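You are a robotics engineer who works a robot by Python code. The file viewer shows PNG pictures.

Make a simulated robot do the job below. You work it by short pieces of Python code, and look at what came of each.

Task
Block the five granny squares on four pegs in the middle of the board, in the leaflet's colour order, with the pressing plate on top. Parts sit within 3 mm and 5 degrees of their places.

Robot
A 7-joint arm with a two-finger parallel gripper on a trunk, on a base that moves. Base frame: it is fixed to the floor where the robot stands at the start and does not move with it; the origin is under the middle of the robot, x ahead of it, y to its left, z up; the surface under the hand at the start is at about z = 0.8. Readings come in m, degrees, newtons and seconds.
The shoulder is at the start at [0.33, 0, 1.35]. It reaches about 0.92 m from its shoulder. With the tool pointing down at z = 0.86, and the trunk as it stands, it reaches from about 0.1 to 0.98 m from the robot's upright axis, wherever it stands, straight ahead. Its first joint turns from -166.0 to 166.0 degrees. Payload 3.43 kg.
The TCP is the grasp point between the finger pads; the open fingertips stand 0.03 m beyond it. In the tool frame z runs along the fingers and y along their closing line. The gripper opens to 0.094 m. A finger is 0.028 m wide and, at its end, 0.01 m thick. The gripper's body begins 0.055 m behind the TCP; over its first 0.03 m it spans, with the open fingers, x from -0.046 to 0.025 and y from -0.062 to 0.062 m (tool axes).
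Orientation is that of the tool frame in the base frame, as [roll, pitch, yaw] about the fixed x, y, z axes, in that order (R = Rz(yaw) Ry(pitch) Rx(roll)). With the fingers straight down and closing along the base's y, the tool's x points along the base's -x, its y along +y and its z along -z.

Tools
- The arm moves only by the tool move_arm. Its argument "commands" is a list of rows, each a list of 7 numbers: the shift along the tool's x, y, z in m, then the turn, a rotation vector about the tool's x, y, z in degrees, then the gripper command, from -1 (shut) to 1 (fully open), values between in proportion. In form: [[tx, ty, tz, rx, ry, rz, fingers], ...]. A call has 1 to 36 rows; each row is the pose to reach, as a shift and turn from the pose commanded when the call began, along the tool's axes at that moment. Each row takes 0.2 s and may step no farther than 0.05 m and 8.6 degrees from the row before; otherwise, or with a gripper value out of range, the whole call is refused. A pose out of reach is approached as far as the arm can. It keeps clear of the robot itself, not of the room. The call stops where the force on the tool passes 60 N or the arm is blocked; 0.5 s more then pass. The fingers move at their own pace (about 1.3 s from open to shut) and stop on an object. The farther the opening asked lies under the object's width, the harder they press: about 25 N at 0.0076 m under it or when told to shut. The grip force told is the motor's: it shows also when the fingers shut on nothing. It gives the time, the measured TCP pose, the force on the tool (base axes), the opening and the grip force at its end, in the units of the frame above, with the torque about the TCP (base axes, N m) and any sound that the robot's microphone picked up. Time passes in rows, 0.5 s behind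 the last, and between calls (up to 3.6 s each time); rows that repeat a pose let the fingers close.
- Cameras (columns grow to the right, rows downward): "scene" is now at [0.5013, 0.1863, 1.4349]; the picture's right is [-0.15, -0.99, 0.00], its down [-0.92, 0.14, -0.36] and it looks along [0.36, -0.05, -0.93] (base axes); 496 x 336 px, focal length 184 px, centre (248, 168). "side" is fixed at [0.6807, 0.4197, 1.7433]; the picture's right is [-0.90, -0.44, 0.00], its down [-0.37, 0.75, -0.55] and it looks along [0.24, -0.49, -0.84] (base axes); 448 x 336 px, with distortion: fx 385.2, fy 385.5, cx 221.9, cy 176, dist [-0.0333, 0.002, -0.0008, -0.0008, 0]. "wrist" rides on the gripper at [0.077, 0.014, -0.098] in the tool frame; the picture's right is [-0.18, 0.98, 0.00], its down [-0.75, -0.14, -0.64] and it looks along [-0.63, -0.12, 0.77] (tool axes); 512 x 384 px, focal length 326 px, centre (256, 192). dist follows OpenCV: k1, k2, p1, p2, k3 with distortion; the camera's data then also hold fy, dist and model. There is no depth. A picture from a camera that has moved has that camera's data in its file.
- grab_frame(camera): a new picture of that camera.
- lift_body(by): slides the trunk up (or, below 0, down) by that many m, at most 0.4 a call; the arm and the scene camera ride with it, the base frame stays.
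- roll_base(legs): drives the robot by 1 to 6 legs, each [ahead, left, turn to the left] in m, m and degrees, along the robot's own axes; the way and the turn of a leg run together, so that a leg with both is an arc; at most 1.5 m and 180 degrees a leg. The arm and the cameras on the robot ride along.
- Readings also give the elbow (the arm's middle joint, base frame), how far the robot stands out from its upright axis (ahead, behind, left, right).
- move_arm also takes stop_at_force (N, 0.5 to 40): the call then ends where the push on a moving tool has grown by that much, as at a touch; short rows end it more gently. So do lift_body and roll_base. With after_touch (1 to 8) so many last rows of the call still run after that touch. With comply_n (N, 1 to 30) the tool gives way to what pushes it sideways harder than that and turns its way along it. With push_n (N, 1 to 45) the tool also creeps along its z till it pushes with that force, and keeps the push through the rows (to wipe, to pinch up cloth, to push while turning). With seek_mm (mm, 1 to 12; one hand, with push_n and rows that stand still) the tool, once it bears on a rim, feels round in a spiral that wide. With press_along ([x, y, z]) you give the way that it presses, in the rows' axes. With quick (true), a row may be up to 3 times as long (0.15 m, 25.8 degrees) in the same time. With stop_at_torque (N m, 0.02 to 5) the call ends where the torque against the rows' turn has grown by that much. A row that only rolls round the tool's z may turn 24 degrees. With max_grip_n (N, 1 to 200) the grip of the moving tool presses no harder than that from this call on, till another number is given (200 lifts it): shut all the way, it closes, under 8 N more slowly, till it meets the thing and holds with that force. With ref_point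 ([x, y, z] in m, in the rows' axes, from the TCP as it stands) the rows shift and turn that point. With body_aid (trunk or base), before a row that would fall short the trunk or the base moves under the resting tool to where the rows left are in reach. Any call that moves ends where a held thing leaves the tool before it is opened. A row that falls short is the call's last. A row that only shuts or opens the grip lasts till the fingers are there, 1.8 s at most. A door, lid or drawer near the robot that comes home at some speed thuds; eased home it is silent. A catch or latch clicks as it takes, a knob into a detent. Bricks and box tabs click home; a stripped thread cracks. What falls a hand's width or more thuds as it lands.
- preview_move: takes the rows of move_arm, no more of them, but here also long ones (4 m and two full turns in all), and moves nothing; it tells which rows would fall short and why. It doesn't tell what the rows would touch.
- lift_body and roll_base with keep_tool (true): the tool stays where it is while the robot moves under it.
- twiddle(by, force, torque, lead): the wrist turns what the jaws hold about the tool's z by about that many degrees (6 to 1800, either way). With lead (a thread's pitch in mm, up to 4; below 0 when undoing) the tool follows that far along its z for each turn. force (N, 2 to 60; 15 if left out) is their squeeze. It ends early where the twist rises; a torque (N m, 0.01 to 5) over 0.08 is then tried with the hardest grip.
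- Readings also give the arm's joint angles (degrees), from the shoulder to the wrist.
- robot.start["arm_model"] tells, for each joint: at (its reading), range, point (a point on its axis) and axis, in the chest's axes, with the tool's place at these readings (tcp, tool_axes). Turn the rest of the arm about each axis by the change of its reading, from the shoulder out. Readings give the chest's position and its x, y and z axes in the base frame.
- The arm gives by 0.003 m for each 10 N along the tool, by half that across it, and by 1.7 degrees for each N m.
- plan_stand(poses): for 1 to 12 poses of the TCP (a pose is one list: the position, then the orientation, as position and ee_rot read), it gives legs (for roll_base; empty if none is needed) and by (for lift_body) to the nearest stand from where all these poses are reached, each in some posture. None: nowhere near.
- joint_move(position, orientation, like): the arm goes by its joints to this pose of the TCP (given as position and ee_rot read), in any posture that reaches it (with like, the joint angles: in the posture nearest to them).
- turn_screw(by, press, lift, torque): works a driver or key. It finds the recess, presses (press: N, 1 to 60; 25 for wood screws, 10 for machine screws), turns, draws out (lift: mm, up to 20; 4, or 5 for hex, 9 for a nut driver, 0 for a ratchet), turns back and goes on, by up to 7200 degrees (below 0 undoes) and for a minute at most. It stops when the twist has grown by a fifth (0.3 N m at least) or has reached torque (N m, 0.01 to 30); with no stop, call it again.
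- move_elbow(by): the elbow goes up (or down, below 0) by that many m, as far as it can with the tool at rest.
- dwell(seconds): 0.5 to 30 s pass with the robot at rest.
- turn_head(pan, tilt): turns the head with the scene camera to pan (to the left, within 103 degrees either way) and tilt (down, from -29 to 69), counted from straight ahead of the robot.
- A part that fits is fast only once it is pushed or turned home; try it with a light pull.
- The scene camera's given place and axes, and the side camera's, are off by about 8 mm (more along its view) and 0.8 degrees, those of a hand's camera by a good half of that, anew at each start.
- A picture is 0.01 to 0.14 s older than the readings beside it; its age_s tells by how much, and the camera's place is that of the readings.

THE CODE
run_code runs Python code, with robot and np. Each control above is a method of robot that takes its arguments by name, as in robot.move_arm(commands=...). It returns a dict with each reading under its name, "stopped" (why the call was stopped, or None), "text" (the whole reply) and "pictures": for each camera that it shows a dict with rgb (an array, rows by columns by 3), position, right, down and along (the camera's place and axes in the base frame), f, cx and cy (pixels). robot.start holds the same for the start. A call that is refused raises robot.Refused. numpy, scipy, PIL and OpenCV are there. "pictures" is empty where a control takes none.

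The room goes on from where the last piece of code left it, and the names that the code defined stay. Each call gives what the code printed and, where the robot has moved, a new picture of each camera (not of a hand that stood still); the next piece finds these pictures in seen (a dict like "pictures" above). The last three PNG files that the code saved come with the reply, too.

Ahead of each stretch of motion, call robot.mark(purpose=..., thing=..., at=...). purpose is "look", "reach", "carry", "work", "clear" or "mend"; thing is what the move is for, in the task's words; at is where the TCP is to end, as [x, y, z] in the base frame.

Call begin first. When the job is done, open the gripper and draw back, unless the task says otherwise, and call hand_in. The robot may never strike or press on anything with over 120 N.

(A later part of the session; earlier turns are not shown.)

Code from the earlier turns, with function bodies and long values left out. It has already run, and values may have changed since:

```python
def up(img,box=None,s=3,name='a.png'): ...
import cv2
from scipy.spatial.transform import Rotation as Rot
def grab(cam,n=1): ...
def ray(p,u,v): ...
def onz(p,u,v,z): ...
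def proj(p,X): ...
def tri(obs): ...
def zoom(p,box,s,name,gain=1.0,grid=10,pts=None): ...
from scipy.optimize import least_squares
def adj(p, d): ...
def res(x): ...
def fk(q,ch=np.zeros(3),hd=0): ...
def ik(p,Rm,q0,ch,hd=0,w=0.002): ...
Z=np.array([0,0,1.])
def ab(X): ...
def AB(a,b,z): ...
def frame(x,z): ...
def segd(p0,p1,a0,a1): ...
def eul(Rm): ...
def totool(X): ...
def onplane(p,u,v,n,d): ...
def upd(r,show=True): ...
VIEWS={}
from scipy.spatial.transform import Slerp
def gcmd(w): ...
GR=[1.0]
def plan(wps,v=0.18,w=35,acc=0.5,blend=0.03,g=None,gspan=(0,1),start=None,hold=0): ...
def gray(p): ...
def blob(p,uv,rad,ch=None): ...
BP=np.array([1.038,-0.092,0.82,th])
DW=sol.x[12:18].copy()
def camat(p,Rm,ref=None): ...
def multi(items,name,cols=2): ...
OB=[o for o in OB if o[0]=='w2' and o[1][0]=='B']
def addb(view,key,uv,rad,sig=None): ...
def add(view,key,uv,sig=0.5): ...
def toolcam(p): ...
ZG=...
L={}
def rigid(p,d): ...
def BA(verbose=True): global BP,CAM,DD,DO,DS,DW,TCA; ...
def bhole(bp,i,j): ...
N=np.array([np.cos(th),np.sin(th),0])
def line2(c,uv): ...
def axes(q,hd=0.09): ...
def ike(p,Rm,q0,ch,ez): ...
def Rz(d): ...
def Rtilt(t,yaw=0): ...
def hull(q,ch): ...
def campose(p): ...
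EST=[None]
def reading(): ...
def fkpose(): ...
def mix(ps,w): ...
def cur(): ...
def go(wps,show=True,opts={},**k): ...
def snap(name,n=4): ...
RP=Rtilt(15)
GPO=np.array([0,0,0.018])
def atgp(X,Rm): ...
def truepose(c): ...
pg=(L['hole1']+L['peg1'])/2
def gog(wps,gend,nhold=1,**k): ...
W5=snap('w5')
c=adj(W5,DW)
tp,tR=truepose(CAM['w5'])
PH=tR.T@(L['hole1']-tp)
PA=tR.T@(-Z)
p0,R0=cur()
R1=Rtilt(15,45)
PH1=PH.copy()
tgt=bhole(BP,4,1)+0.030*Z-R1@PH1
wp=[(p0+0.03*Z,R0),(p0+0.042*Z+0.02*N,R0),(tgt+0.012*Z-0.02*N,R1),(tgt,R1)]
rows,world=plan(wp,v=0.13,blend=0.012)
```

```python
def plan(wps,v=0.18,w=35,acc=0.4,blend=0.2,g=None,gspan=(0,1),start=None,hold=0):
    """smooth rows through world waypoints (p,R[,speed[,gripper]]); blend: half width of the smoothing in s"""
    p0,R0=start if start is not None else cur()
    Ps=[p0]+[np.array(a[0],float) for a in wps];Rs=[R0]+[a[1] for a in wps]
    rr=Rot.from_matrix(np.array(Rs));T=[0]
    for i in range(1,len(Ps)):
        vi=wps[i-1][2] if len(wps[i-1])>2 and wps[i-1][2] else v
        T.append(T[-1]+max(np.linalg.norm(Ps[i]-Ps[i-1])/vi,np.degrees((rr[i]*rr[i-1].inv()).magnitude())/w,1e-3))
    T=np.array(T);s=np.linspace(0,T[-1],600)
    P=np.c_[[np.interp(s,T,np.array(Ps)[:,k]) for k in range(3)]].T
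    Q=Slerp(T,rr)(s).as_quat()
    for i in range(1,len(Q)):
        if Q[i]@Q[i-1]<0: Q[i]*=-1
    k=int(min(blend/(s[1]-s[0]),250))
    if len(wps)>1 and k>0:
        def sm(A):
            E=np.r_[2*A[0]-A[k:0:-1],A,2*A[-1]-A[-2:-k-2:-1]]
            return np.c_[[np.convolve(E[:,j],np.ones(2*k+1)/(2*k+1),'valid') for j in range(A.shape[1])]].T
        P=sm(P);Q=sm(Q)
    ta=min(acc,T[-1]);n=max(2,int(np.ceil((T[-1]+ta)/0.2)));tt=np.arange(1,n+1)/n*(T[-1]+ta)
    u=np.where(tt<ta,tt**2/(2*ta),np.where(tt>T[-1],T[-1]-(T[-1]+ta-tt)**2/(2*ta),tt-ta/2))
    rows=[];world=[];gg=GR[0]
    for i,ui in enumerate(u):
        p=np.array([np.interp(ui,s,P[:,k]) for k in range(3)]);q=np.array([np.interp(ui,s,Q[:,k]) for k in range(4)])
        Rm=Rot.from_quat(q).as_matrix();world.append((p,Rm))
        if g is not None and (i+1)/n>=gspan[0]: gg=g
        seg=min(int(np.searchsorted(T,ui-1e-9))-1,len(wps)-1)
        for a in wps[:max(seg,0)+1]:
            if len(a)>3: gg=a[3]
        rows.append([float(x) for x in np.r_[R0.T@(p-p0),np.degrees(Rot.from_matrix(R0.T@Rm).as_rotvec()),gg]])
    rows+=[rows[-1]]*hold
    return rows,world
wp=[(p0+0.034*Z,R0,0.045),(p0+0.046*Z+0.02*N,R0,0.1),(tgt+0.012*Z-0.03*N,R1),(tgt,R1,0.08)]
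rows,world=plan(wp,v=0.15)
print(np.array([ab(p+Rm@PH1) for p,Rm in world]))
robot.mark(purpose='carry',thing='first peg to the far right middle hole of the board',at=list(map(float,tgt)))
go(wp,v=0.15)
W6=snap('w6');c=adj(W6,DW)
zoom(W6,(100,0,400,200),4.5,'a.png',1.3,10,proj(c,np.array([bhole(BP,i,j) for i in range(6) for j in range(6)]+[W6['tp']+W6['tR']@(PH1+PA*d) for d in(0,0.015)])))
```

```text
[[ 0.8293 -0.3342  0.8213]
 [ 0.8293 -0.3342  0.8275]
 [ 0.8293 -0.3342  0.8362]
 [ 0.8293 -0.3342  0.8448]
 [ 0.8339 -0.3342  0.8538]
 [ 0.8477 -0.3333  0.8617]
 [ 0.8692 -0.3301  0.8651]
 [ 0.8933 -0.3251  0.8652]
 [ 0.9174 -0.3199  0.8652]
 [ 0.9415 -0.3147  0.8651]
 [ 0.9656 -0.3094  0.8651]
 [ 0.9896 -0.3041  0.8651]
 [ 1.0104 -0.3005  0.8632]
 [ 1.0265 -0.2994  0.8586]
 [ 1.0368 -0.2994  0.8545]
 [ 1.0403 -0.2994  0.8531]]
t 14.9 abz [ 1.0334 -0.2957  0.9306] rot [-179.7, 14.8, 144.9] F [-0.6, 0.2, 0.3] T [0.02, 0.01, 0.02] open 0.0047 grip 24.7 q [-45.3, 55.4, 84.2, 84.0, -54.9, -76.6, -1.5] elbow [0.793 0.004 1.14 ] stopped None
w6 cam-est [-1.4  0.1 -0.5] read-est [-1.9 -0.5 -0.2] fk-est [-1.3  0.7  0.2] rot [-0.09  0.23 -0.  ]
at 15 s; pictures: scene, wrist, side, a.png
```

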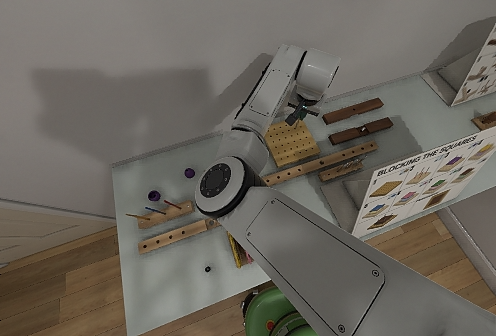

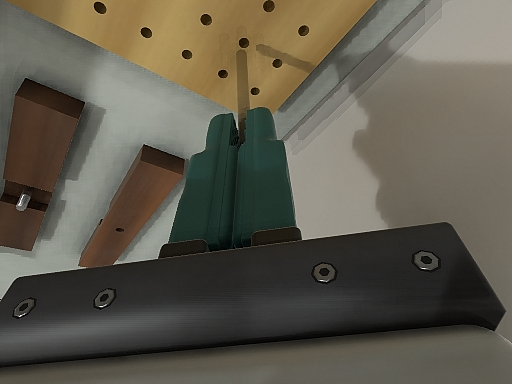

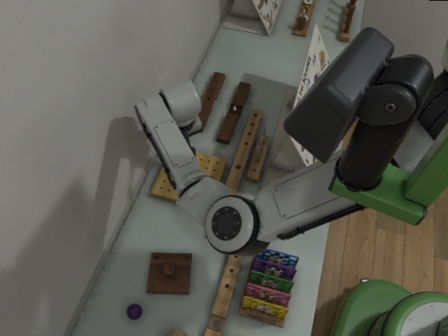

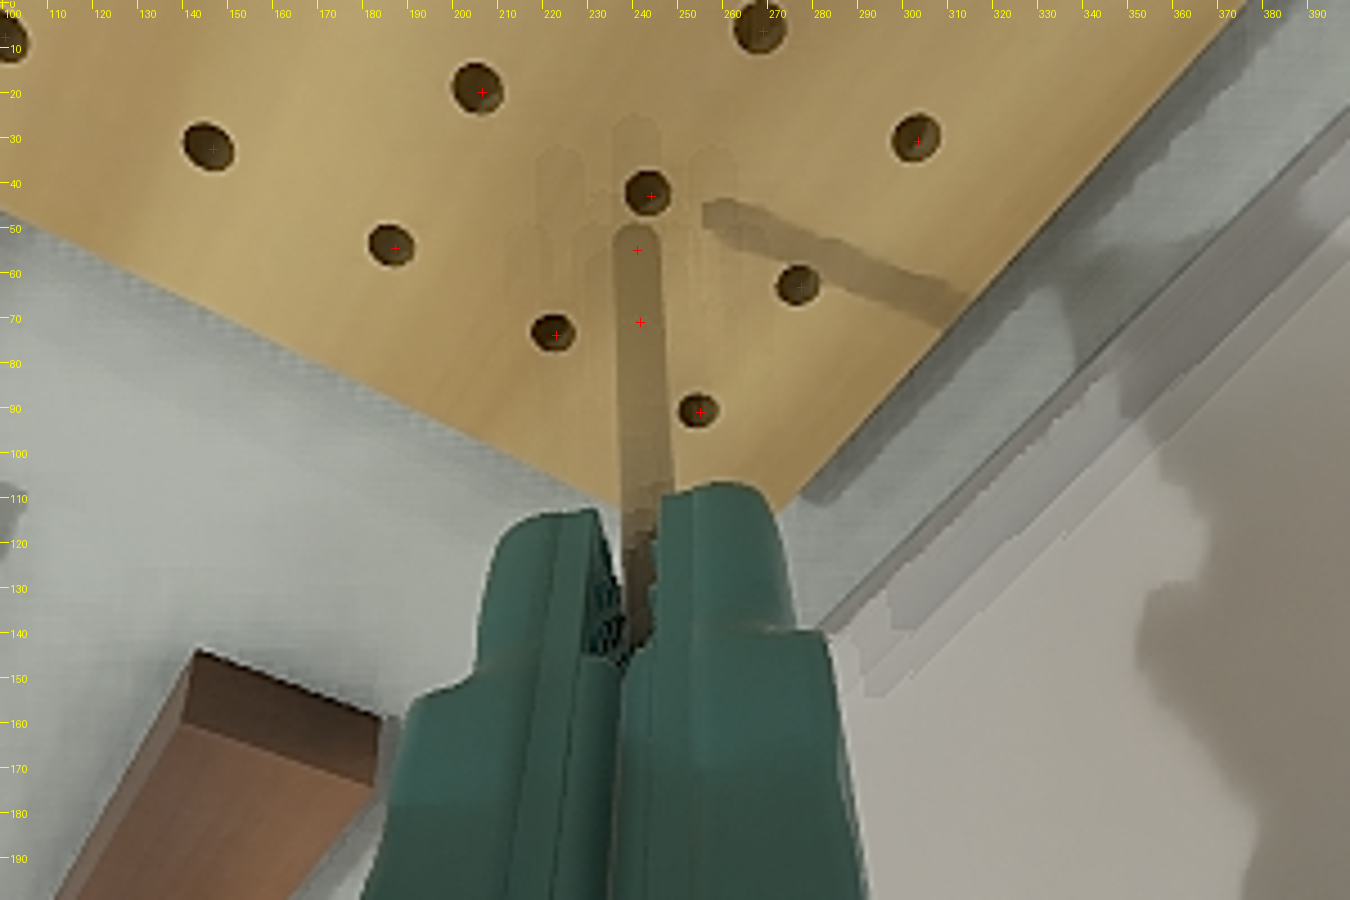

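```python
def addboard(view,skip=(),tol=3.5):
    p=VIEWS[view];c=adj(p,DW);out=[]
    for i in range(6):
        for j in range(6):
            if (i,j) in skip: continue
            X=bhole(BP,i,j);d=(X-c['position'])@c['along']
            if d<0.03: continue
            uv=proj(c,X)[0];rad=0.0033*326.3/d*0.95
            if not(rad+1<uv[0]<511-rad and rad+1<uv[1]<230): continue
            pad=20;q={'rgbf':np.pad(p['rgbf'],((pad,pad),(pad,pad),(0,0)),mode='constant',constant_values=float(np.median(gray(p)[max(0,int(uv[1])-10):int(uv[1])+10,max(0,int(uv[0])-12):int(uv[0])+12])))}
            b=blob(q,uv+pad,rad)
            if b is None: continue
            ring=proj(c,np.array([X+0.0033*np.array([np.cos(t),np.sin(t),0]) for t in np.linspace(0,2*np.pi,24,endpoint=False)]))
            Ar=cv2.contourArea(ring.astype(np.float32))
            if not 0.8<b[1]/Ar<1.3 or np.linalg.norm(b[0]-pad-uv)>tol: continue
            out.append(((i,j),b[0]-pad,b[0]-pad-uv,b[1]/Ar))
    med=np.median([o[2] for o in out],0);out=[o for o in out if np.linalg.norm(o[2]-med)<1.3]
    for ij,uv,e,a in out: OB.append((view,('B',)+ij,uv))
    print(view,len(out),'holes, median shift',med,'area',np.median([o[3] for o in out]))
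addboard('w6');add('w6','dark',(119.5,229),.7)
BA()
def pegedges(p,vs=(58,66,74,82,90,98)):
    g=gray(p);out=[]
    for v in vs:
        row=g[v-2:v+3,228:256].mean(0);d=np.gradient(row)
        i0=np.argmin(d[:14]);i1=14+np.argmax(d[14:])
        def sub(i):
            w=np.abs(d[i-1:i+2]);return 228+i+(w[2]-w[0])/w.sum()
        out.append((v,sub(i0),sub(i1)))
    return np.array(out)
E=pegedges(W6);print(E,(E[:,1]+E[:,2])/2)
axp=proj(TCA,np.array([PH1+PA*d for d in np.linspace(0.015,-0.025,9)]));print(axp)
tp,tR=truepose(CAM['w6']);tip=tp+tR@(PH1+PA*0.015);print('tip-hole mm',1000*ab(tip-bhole(BP,4,1)),'axis',ab(tR@PA))
```

```text
w6 9 holes, median shift [-0.8542 -0.6225] area 0.9230718654440592
cost 32.131101185605054 498 
DW [ 0.0045  0.0011 -0.0013 -0.0049  0.0026  0.0069] [0.0003 0.0007 0.0009 0.0017 0.0017 0.0016] 
DS [0.0041 0.0013 0.0035 0.0001 0.0077 0.0171] DD [-0.0001 -0.0002  0.0056  0.0012 -0.0003 -0.0041] DO [-0.0004 -0.0002  0.0002] 
board [ 1.0026 -0.262   0.8229] 10.003377661778481 [0.0004 0.0006 0.0011 0.0019] finger [0.0138 0.0009 0.0304]
w0 [ 0.0001 -0.0006 -0.      0.0011  0.0002  0.0004]
w1 [ 0.0001  0.0003  0.     -0.0008  0.      0.0001]
w2 [-0.0005  0.0004 -0.0002 -0.0007 -0.0003 -0.0006]
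w3 [ 0.0003 -0.0009 -0.0001  0.0012  0.0007 -0.    ]
w4 [-0.0003  0.0002 -0.0001 -0.0006 -0.     -0.0002]
w5 [ 0.0001  0.0002  0.0004 -0.0003 -0.0004  0.0003]
w6 [ 0.0002  0.0001  0.0002 -0.0002 -0.      0.0005]
  big d0 peg1 [-0.1648  0.922 ]
  big s0 LFB [-0.9096 -0.1258]
  big s1 p3 [-0.0132  1.0802]
[[ 58.     235.8254 246.552 ]
 [ 66.     236.1722 246.8754]
 [ 74.     236.4645 247.4471]
 [ 82.     236.6034 247.6855]
 [ 90.     236.7527 248.169 ]
 [ 98.     237.0497 248.6966]] [241.1887 241.5238 241.9558 242.1444 242.4609 242.8731]
[[241.078   55.1619]
 [241.348   60.3177]
 [241.6267  65.6397]
 [241.9146  71.1361]
 [242.212   76.8155]
 [242.5196  82.6873]
 [242.8377  88.7614]
 [243.1669  95.0484]
 [243.508  101.5598]]
tip-hole mm [-1.9891 -0.1815 14.5801] axis [-0.005 -0.005 -1.   ]
at 15 s; pictures: none, as the robot has not moved
```

```python
TIP=PH1+PA*0.015
def upright(tR,PA):
    a=tR@PA;rv=np.cross(a,-Z);return Rot.from_rotvec(rv).as_matrix()@tR
EST[0]=(tp,tR);R1=upright(tR,PA);tgt=bhole(BP,4,1)+0.003*Z-R1@TIP
robot.mark(purpose='carry',thing='first peg into its hole',at=list(map(float,tgt-0.018*Z)))
go([(tgt,R1)],v=0.04)
def pnp(view,verbose=True):
    # camera pose against the board, with the reported pose as a weak prior
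    ob=[o for o in OB if o[0]==view and (isinstance(o[1],tuple) or o[1] in L)]
    P=np.array([bhole(BP,*o[1][1:]) if isinstance(o[1],tuple) else L[o[1]] for o in ob]);U=np.array([o[2] for o in ob]);s=np.array([o[3] if len(o)>3 else .2 for o in ob])
    f=lambda d:np.r_[((proj(adj(VIEWS[view],DW+d),P)-U)/s[:,None]).ravel(),d/np.r_[[0.0008]*3,[0.0015]*3]]
    so=least_squares(f,np.zeros(6),loss='soft_l1',x_scale=1e-3);c=adj(VIEWS[view],DW+so.x);CAM[view]=c
    if verbose: print('pnp',view,len(ob),'d',so.x,'rms px',np.sqrt(((proj(c,P)-U)**2).mean()))
    return truepose(c)
def pegcheck(view,ij,skip=()):
    W=snap(view);addboard(view,skip=(ij,)+tuple(skip));tp,tR=pnp(view)
    tip=tp+tR@TIP;print('tip-hole mm',1000*ab(tip-bhole(BP,*ij)),'axis',ab(tR@PA))
    zoom(W,(205,25,285,105),12,'a.png',1.3,10,np.r_[proj(CAM[view],bhole(BP,*ij)),proj(TCA,TIP)])
    return tp,tR
tp,tR=pegcheck('w7',(4,1))
```

```text
t 15.8 abz [ 1.0367 -0.2967  0.9193] rot [179.8, 14.4, 144.9] F [-0.5, 0.7, -0.7] T [0.0, -0.02, 0.03] open 0.0047 grip 24.9 q [-44.8, 55.6, 85.4, 82.3, -54.8, -74.9, -1.4] elbow [0.797 0.003 1.145] stopped None
w7 cam-est [ 0.6 -0.5 -1.3] read-est [ 0.7 -0.9  0.5] fk-est [0.9 2.1 0.9] rot [ 0.07  0.06 -0.01]
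w7 8 holes, median shift [-0.9041 -0.7736] area 0.9107256062965459
pnp w7 8 d [ 0.0006  0.0008 -0.001  -0.0002  0.0002  0.    ] rms px 0.041322316673263776
tip-hole mm [0.9143 0.0058 3.1807] axis [-0.0018  0.0028 -1.    ]
at 16 s; pictures: scene, wrist, side, a.png
```

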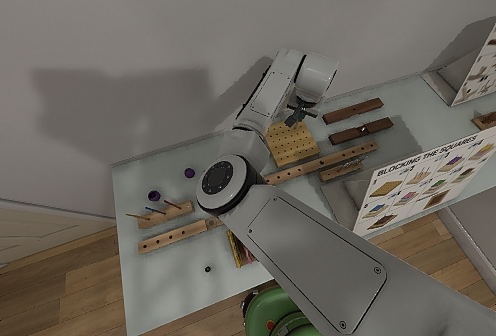

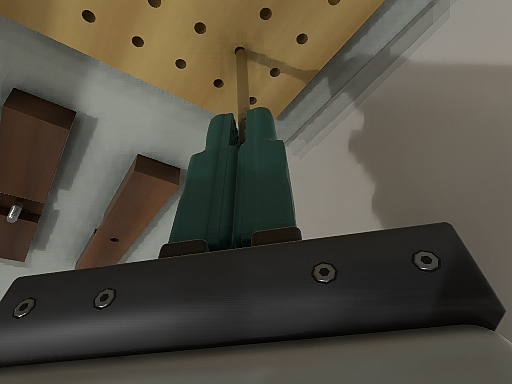

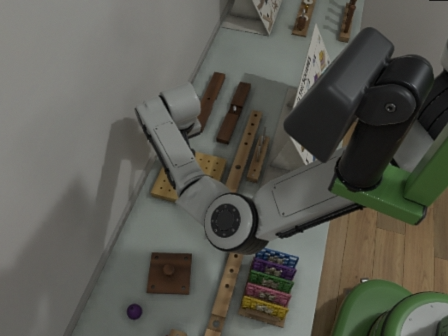

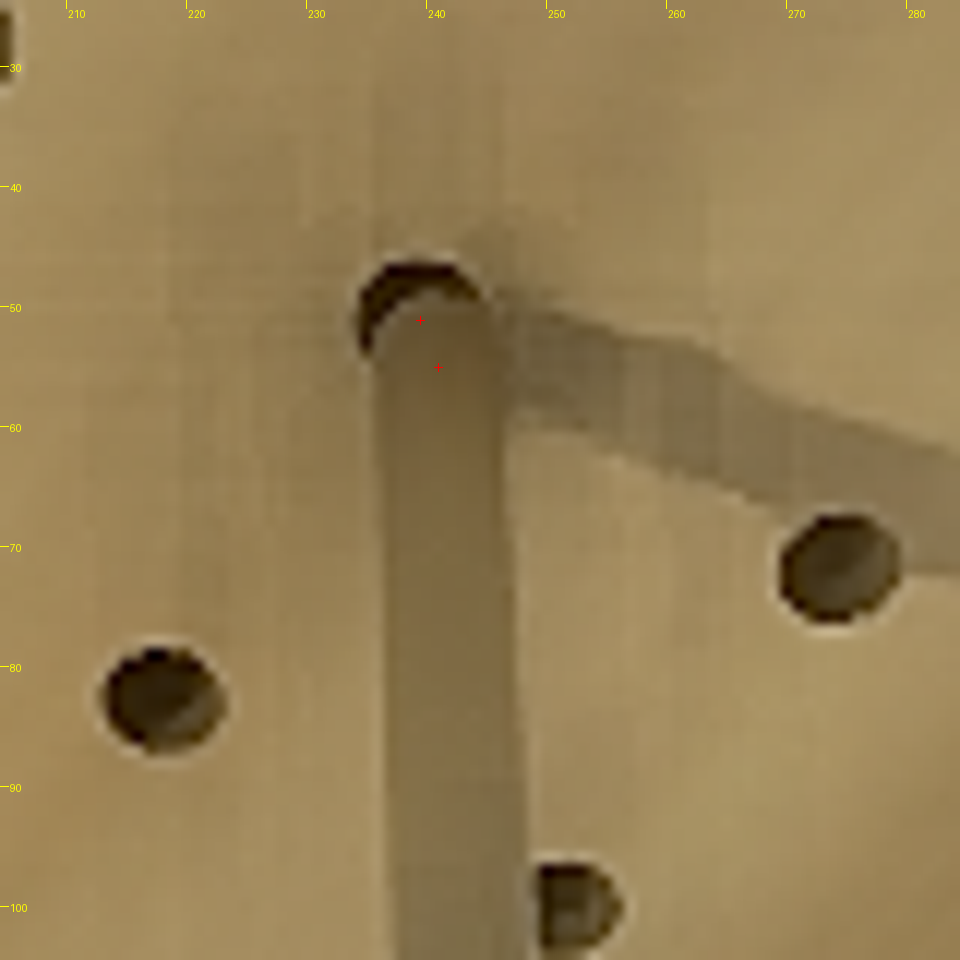

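```python
def insert(tp,tR,ij,depth=0.022,F=5,bias=np.zeros(3)):
    EST[0]=(tp,tR);h=bhole(BP,*ij)+bias;z0=(tp+tR@TIP-h)[2]
    rows=[]
    for z in [z0-0.0008,z0-0.0016]+list(np.arange(z0-0.004,-depth-1e-4,-0.003)):
        p=h+z*Z-tR@TIP;rows.append([float(x) for x in np.r_[tR.T@(p-tp),0,0,0,-1]])
    r=upd(robot.move_arm(commands=rows,stop_at_force=F));EST[0]=mix([reading(),fkpose()],[1,1])
    p,Rm=cur();print('tip-hole (readings) mm',1000*ab(p+Rm@TIP-bhole(BP,*ij)))
    return r
r=insert(tp,tR,(4,1));print(r['text'])
tp,tR=pegcheck('w8',(4,1))
```

```text
t 18.3 abz [ 1.0366 -0.2968  0.901 ] rot [179.9, 14.4, 144.9] F [-0.9, 0.2, 1.2] T [-0.03, 0.02, 0.0] open 0.0047 grip 24.7 q [-44.4, 54.2, 85.7, 80.4, -53.8, -73.3, -0.3] elbow [ 0.793 -0.004  1.136] stopped stopped in row 10: the force on the tool changed by as much as was asked; the commanded pose now lies on the row's line, as far along as the tool got
tip-hole (readings) mm [  0.481   -0.1075 -13.8321]
t: 18.3
position: [1.0724, -0.1123, 0.901]
ee_rot: [179.9, 14.4, 144.9]
ft_force: [-0.9, 0.2, 1.2]
torque: [-0.03, 0.02, 0.0]
opening: 0.0047
finger_force: 24.7
joint angles: [-44.4, 54.2, 85.7, 80.4, -53.8, -73.3, -0.3]
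elbow: [0.7815, 0.1336, 1.1357]
joints allow a turn about the tool's z of: [180.0, -200.0]
trunk travel left (down, up): [-0.545, 0.065]
robot x, y, heading: [0.2119, -0.0495, -0.2]
stands out: [0.903, 0.45, 0.327, 0.32]
chest position: [0.5398, -0.0499, 1.3502]
chest axes: [[1.0, -0.0016, -0.0002], [0.0016, 1.0, -0.0001], [0.0002, 0.0001, 1.0]]
head pan, tilt: [-8.6, 68.8]
stopped in row 10: the force on the tool changed by as much as was asked; the commanded pose now lies on the row's line, as far along as the tool got
w8 cam-est [-0.4 -0.2  0.3] read-est [-0.1 -0.8 -0.9] fk-est [0.1 0.8 0.9] rot [-0.04 -0.03 -0.04]
w8 10 holes, median shift [-1.3416 -0.3047] area 0.9285312222476683
pnp w8 10 d [ 0.0006 -0.0003  0.001  -0.0001 -0.0002  0.0005] rms px 0.0628167228686891
tip-hole mm [  1.0032  -0.5818 -14.3087] axis [-0.0036  0.0037 -1.    ]
at 18 s; pictures: scene, wrist, side, a.png
```

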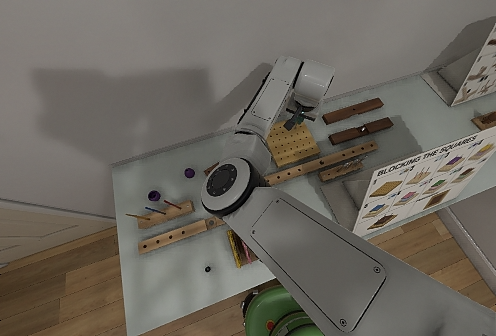

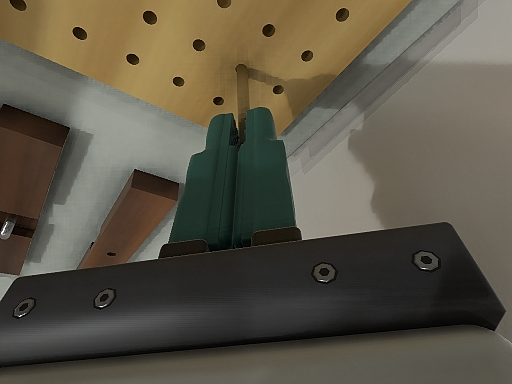

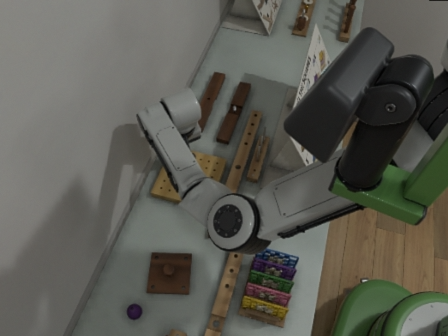

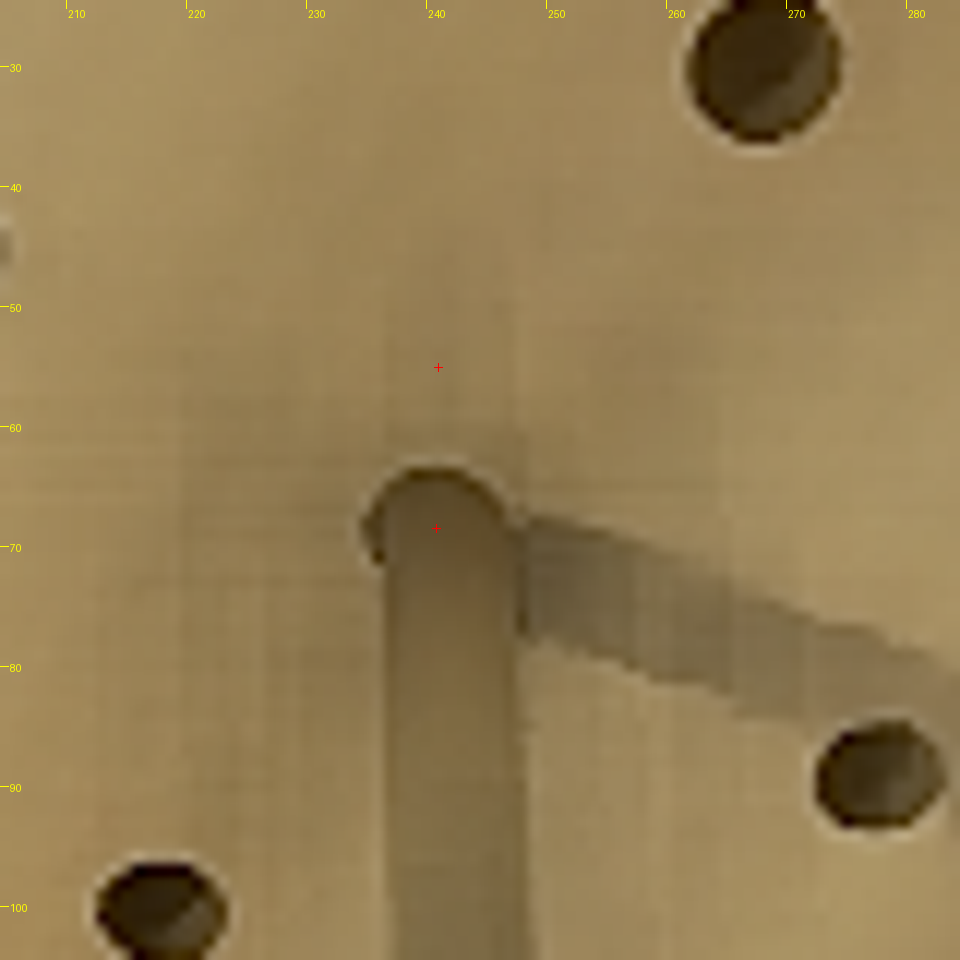

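```python
def release(width,hold=1):
    g=gcmd(width);r=upd(robot.move_arm(commands=[[0,0,0,0,0,0,g]]*hold),False);GR[0]=g;return r
def gopre(pre_g,wps,gend=None,nhold=2,**k):
    """open in place, follow the path, optionally shut at its end: one call"""
    GR[0]=pre_g;rows,world=plan(wps,**k);rows=[[0,0,0,0,0,0,pre_g]]+rows
    if gend is not None: rows+=[rows[-1][:6]+[gend]]*nhold
    r=upd(robot.move_arm(commands=rows));GR[0]=rows[-1][6];m=reading()
    if r['stopped'] or np.linalg.norm(m[0]-world[-1][0])>0.005: EST[0]=m;print('  !! off by',m[0]-world[-1][0],r['text'][:400])
    else: EST[0]=mix([world[-1],m],[3,1])
    return r
EST[0]=(tp,tR);p0,R0=cur()
robot.mark(purpose='clear',thing='first peg',at=list(map(float,p0+0.04*Z)))
pg=L['hole2'].copy();pg[2]=0.879;pG,_=atgp(pg,RP)
gopre(gcmd(0.02),[(p0+0.04*Z,R0,0.09)])
p0,R0=cur()
robot.mark(purpose='reach',thing='second peg',at=list(map(float,pG)))
gog([(pG+0.045*Z+0.02*N,RP),(pG+0.036*Z,RP,0.08),(pG,RP,0.06)],-1.0,2,v=0.16)
W9=snap('w9');c=adj(W9,DW)
zoom(W9,(170,0,370,200),5,'a.png',1.5,10,proj(c,np.array([L[k] for k in('hole1','hole2','screw','bc','b5','b6','b7','supp')])))
```

```text
t 20.3 abz [ 1.0348 -0.2966  0.9422] rot [179.9, 14.4, 144.9] F [0.5, -0.2, 0.6] T [-0.01, -0.03, 0.01] open 0.0199 grip 0.1 q [-44.9, 56.6, 83.7, 84.7, -55.4, -77.8, -2.2] elbow [0.799 0.005 1.15 ] stopped None
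t 24.2 abz [ 0.8292 -0.3637  0.8951] rot [-179.8, 14.9, 100.3] F [-1.3, 0.3, 0.4] T [-0.02, 0.08, -0.02] open 0.0051 grip 24.9 q [-49.8, 52.4, 104.8, 107.4, -54.5, -75.1, 17.4] elbow [0.768 0.014 1.117] stopped None
w9 cam-est [0.7 0.3 0.6] read-est [-0.4  0.4 -1. ] fk-est [0.6 0.7 0.2] rot [0.02 0.13 0.29]
at 24 s; pictures: scene, wrist, side, a.png
```

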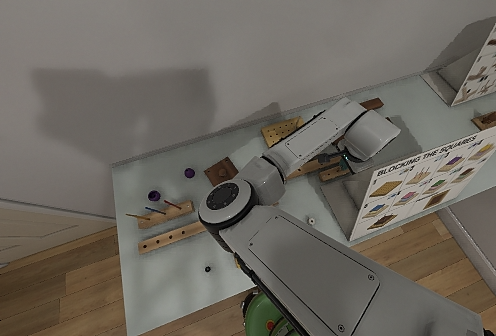

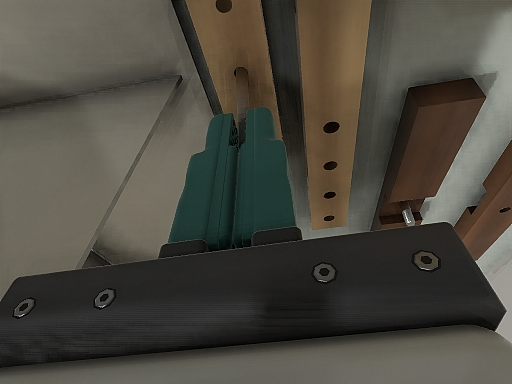

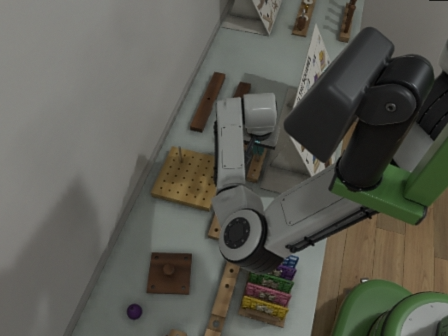

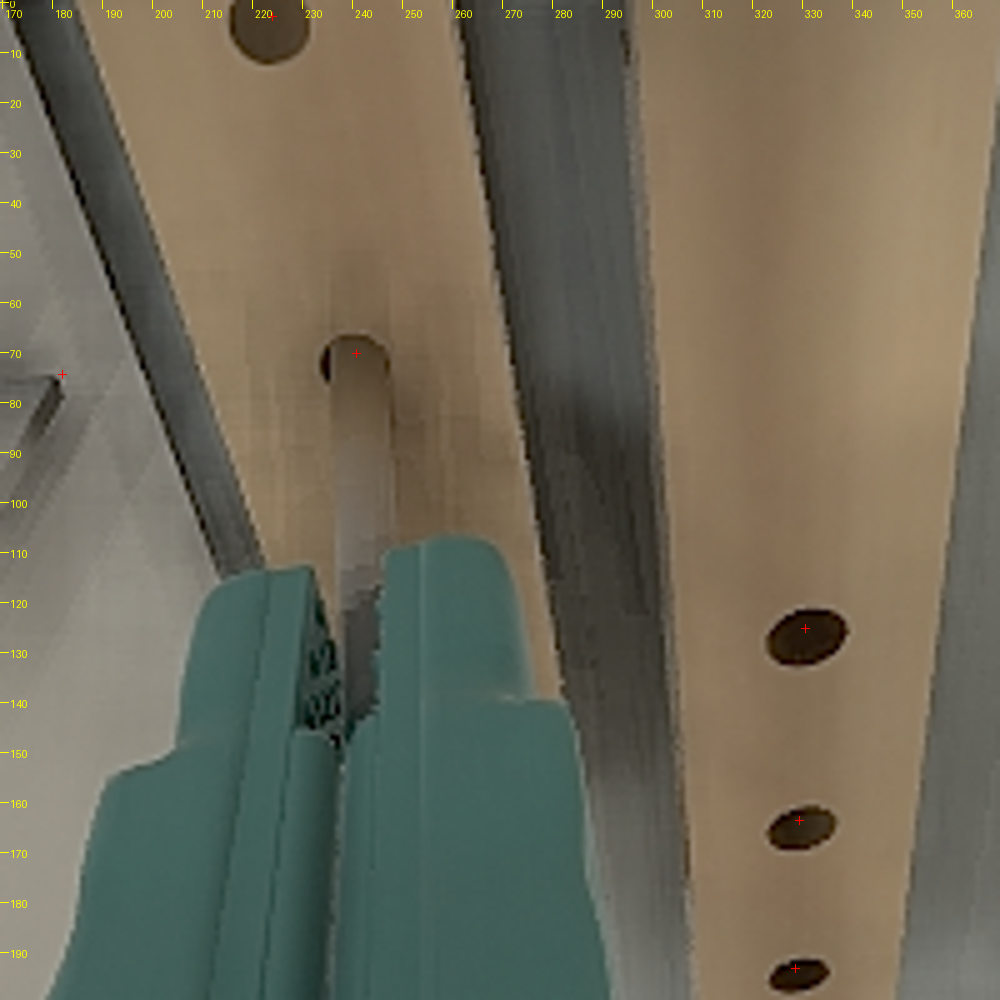

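```python
def graspfit(view,hole):
    global PH,PA,TIP
    tp,tR=pnp(view);PH=tR.T@(L[hole]-tp);PA=tR.T@(-Z);print('hole in tool',PH,'axis',PA)
    PH[1]=0;PA[1]=0;PA/=np.linalg.norm(PA);TIP=PH+PA*0.015;EST[0]=(tp,tR)
add('w9','hole1',(223.5,4.3),.7);add('w9','hole2',(240.6,72.3),.5);addb('w9','b5',(331,126.7),6.5);addb('w9','b6',(330,165),5.2);addb('w9','b7',(329.5,194.3),4.4);add('w9','supp',(181.3,76),.8)
BA(False);graspfit('w9','hole2')
def carrypeg(ij,yaw,name,via=None):
    p0,R0=cur();R1=upright(Rtilt(15,yaw),PA);tgt=bhole(BP,*ij)+0.0045*Z-R1@TIP
    d=tgt-p0;d[2]=0;d/=np.linalg.norm(d);hi=max(p0[2]+0.046,tgt[2]+0.02)
    m1=p0+0.02*(d if via is None else N);m1[2]=hi;m2=tgt-0.02*d;m2[2]=hi
    wp=[(p0+0.034*Z,R0,0.045),(m1,R0,0.1)]+([(np.r_[via[:2]-(R1@TIP)[:2],hi],R1)] if via is not None else [])+[(m2,R1),(tgt+0.01*Z,R1,0.08),(tgt,R1,0.04)]
    robot.mark(purpose='carry',thing=name,at=list(map(float,tgt-0.0195*Z)))
    go(wp,v=0.15)
carrypeg((4,4),45,'second peg to the far left middle hole')
tp,tR=pegcheck('w10',(4,4),skip=[(4,1)])
```

```text
pnp w9 6 d [-0.     -0.0009  0.0006  0.0006 -0.0007  0.0002] rms px 0.11521659251713298
hole in tool [ 0.0145 -0.0006  0.0748] axis [0.2571 0.0029 0.9664]
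t 28.1 abz [ 1.0336 -0.2223  0.918 ] rot [179.8, 15.3, 144.8] F [0.1, -1.0, 0.1] T [-0.01, 0.0, -0.02] open 0.0051 grip 24.4 q [-55.9, 55.6, 88.1, 85.6, -56.8, -73.9, 6.0] elbow [0.762 0.051 1.143] stopped None
w10 cam-est [-0.1 -0.1 -1.1] read-est [-1.9 -0.9 -0.1] fk-est [-0.8  1.6  0.6] rot [ 0.02 -0.5  -0.26]
w10 22 holes, median shift [ 0.9351 -0.5295] area 0.9074451365580389
pnp w10 22 d [-0.0001  0.0008 -0.001   0.0011 -0.     -0.0017] rms px 0.06453725853388906
tip-hole mm [-0.3659 -0.3015  4.5221] axis [ 0.0088 -0.0018 -1.    ]
at 28 s; pictures: scene, wrist, side, a.png
```

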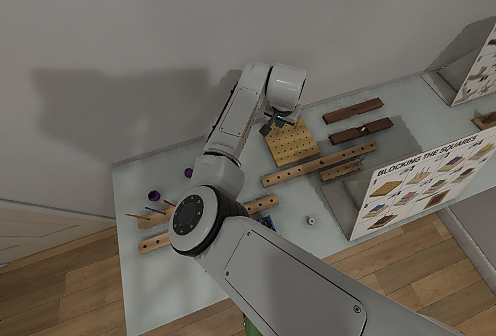

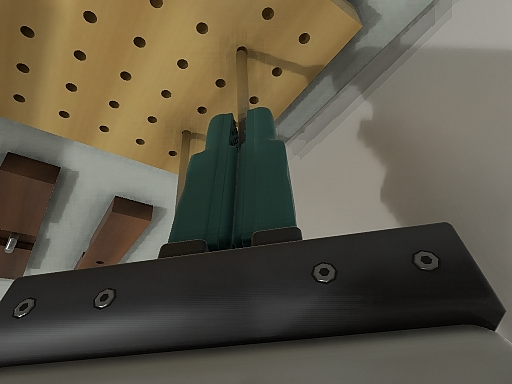

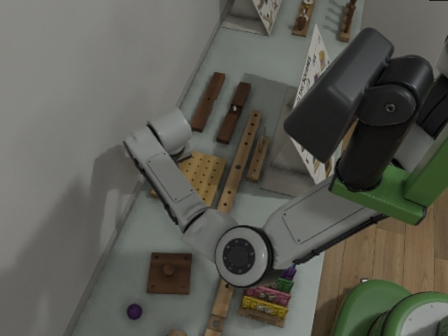

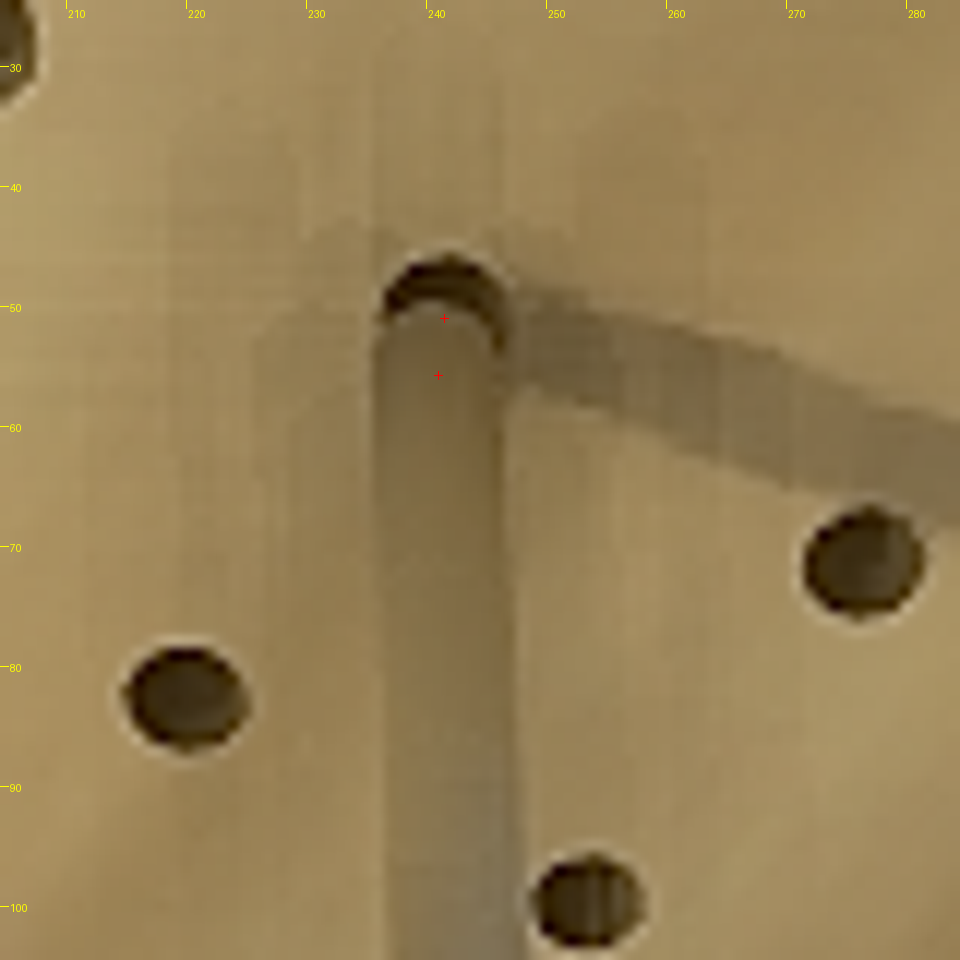

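```python
r=insert(tp,tR,(4,4),depth=0.019,F=5)
tp,tR=pegcheck('w11',(4,4),skip=[(4,1)])
```

```text
t 30.6 abz [ 1.0349 -0.222   0.8983] rot [179.8, 15.3, 144.8] F [-0.5, -0.8, 1.5] T [-0.03, -0.01, 0.01] open 0.0051 grip 25.1 q [-55.6, 54.1, 88.5, 83.3, -55.8, -72.1, 7.4] elbow [0.76  0.048 1.131] stopped stopped in row 9: the force on the tool changed by as much as was asked; the commanded pose now lies on the row's line, as far along as the tool got
tip-hole (readings) mm [ -0.0845   0.0917 -14.4768]
w11 cam-est [0.7 0.8 0.6] read-est [-0.5 -1.1 -0.9] fk-est [0.5 1.1 0.9] rot [-0.   -0.01 -0.04]
w11 19 holes, median shift [ 0.1348 -1.625 ] area 0.9338721818732396
pnp w11 19 d [-0.0004  0.0005  0.0016 -0.0002 -0.0012  0.0006] rms px 0.04637303367054734
tip-hole mm [  1.0231  -0.8001 -14.4049] axis [ 0.0081 -0.0019 -1.    ]
at 31 s; pictures: scene, wrist, side, a.png
```

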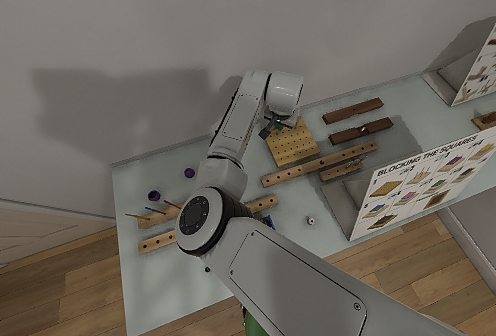

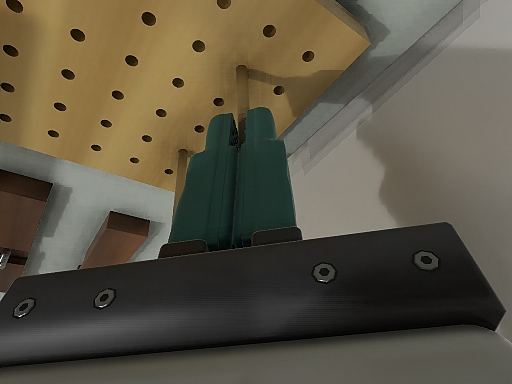

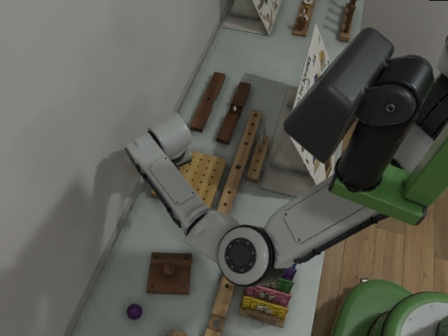

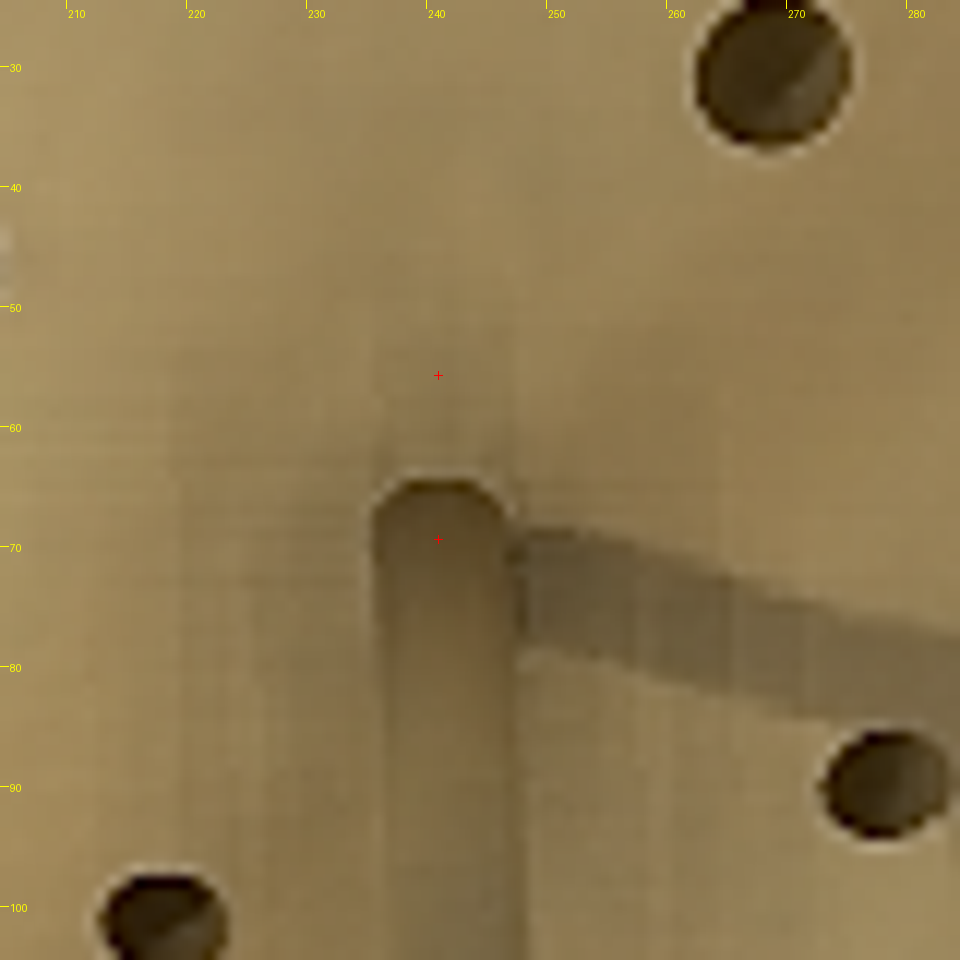

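```python
def nextpeg(k,prev,name,view):
    EST[0]=(tp,tR);p0,R0=cur()
    robot.mark(purpose='clear',thing=prev,at=list(map(float,p0+0.04*Z)))
    gopre(gcmd(0.02),[(p0+0.042*Z,R0,0.09)])
    pg=L['hole1']+(L['hole2']-L['hole1'])*k;pg[2]=0.879;pG,_=atgp(pg,RP)
    robot.mark(purpose='reach',thing=name,at=list(map(float,pG)))
    gog([(pG+0.045*Z+0.02*N,RP),(pG+0.036*Z,RP,0.08),(pG,RP,0.06)],-1.0,2,v=0.16)
    W=snap(view);c=adj(W,DW);pg[2]=L['hole1'][2]
    zoom(W,(170,0,370,200),5,'a.png',1.5,10,proj(c,np.array([L[k] for k in('hole2','b5','b6','b7','supp')]+[pg])))
print(ab(L['hole1']),ab(L['hole2']),ab(L['hole3']) if 'hole3' in L else '')
nextpeg(2,'second peg','third peg','w12')
```

```text
[ 0.8295 -0.3338  0.8196] [ 0.8295 -0.369   0.8196] 
t 32.6 abz [ 1.0353 -0.2223  0.9421] rot [179.9, 15.4, 144.8] F [-0.6, 0.4, 0.2] T [0.0, 0.02, 0.05] open 0.02 grip 0.1 q [-55.9, 56.7, 86.1, 87.7, -57.7, -76.7, 5.2] elbow [0.764 0.053 1.149] stopped None
t 36.9 abz [ 0.829  -0.4002  0.8973] rot [180.0, 14.9, 99.7] F [0.2, 0.6, -0.2] T [0.0, -0.01, -0.01] open 0.0048 grip 25.2 q [-42.8, 51.7, 101.4, 104.9, -54.0, -76.1, 14.8] elbow [ 0.785 -0.019  1.113] stopped None
w12 cam-est [-0.3  0.6  2. ] read-est [-0.5 -0.5  0.7] fk-est [-0.9  1.7  2.4] rot [ 0.09 -0.07 -0.3 ]
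at 37 s; pictures: scene, wrist, side, a.png
```

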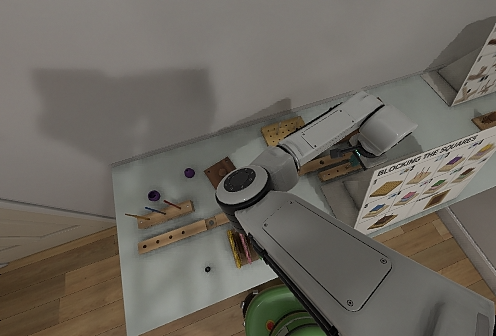

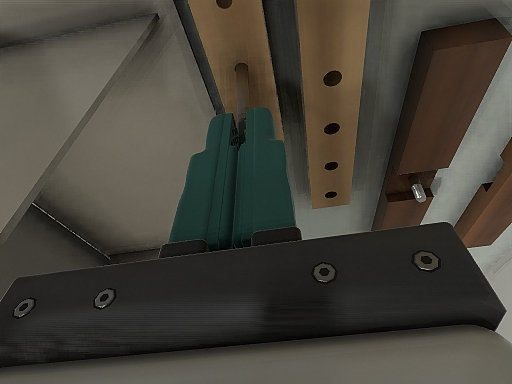

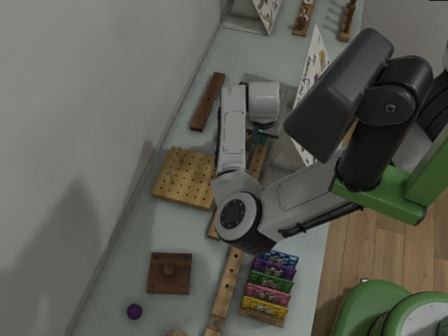

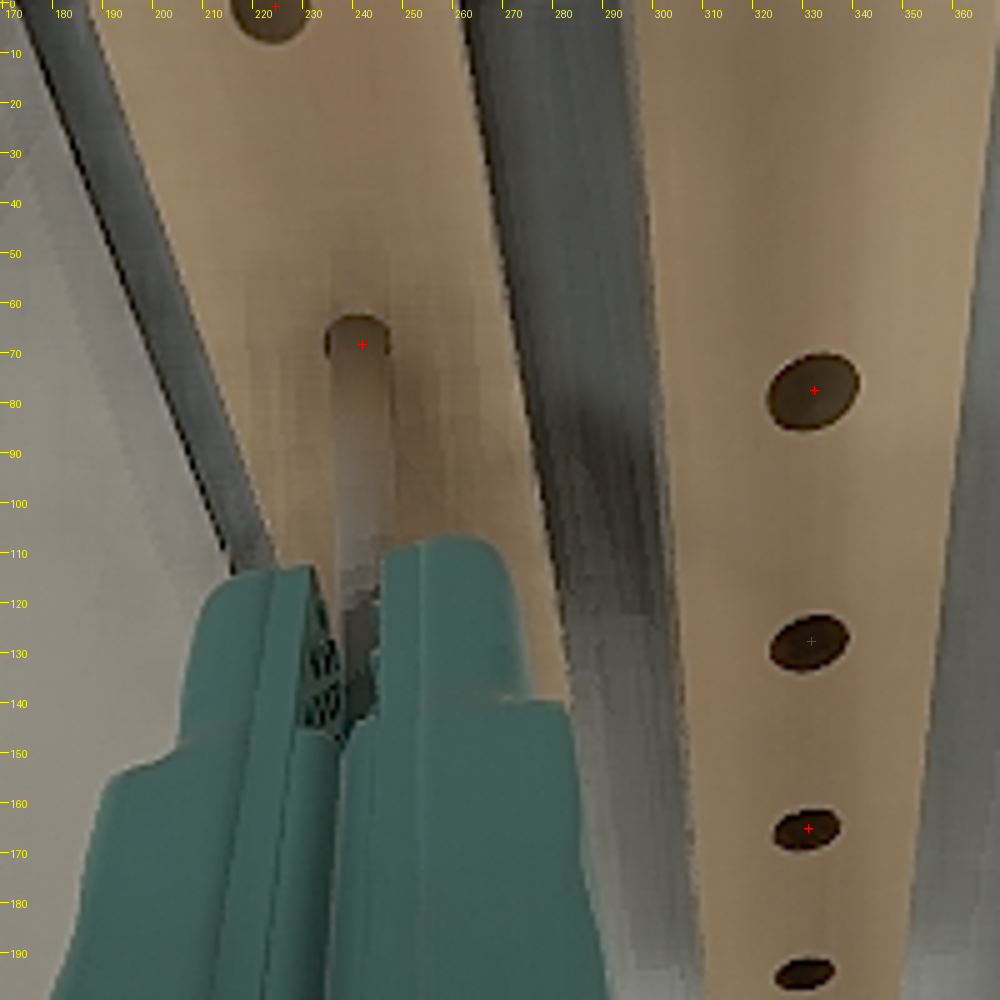

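```python
add('w12','hole3',(241.2,68.3),.5);addb('w12','b5',(332.3,77.8),8);addb('w12','b6',(331.5,128),6.5);addb('w12','b7',(331,165.3),5.2);addb('w12','b8',(330.4,194.3),4.4);add('w12','hole2',(223.7,0.3),1.2)
addb('w9','b8',(329,218),3.6);addb('w5','b8',(330,233),3.2)
L['hole3']=L['hole2']*2-L['hole1'];ZG[0].append('b8')
BA(False);print(ab(L['hole3']),ab(BP[:3]));graspfit('w12','hole3')
carrypeg((1,1),0,'third peg to the near right middle hole')
tp,tR=pegcheck('w13',(1,1),skip=[(4,1),(4,4)])
```

```text
[ 0.8295 -0.4037  0.8198] [ 1.0023 -0.2621  0.8226]
pnp w12 6 d [ 0.0002 -0.0003  0.0002  0.0001  0.0004 -0.0003] rms px 0.18216543908870955
hole in tool [ 0.0158 -0.0001  0.0769] axis [ 0.257  -0.0015  0.9664]
t 40.2 abz [ 0.9632 -0.2962  0.9189] rot [180.0, 15.0, 100.2] F [0.4, -0.2, -0.2] T [0.0, 0.0, 0.03] open 0.0048 grip 24.9 q [-50.9, 57.9, 94.7, 89.5, -67.5, -74.3, 40.2] elbow [0.786 0.033 1.15 ] stopped None
w13 cam-est [ 0.5  1.5 -0.6] read-est [-1.2 -0.8 -1.1] fk-est [-0.3  2.  -1.1] rot [0.08 0.06 0.2 ]
w13 10 holes, median shift [ 0.0872 -0.929 ] area 0.9190965921867258
pnp w13 10 d [ 0.      0.0003  0.0005 -0.0003 -0.0005  0.0008] rms px 0.04963853771773736
tip-hole mm [-0.0662  0.7568  3.5241] axis [-0.0005  0.0007 -1.    ]
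at 40 s; pictures: scene, wrist, side, a.png
```

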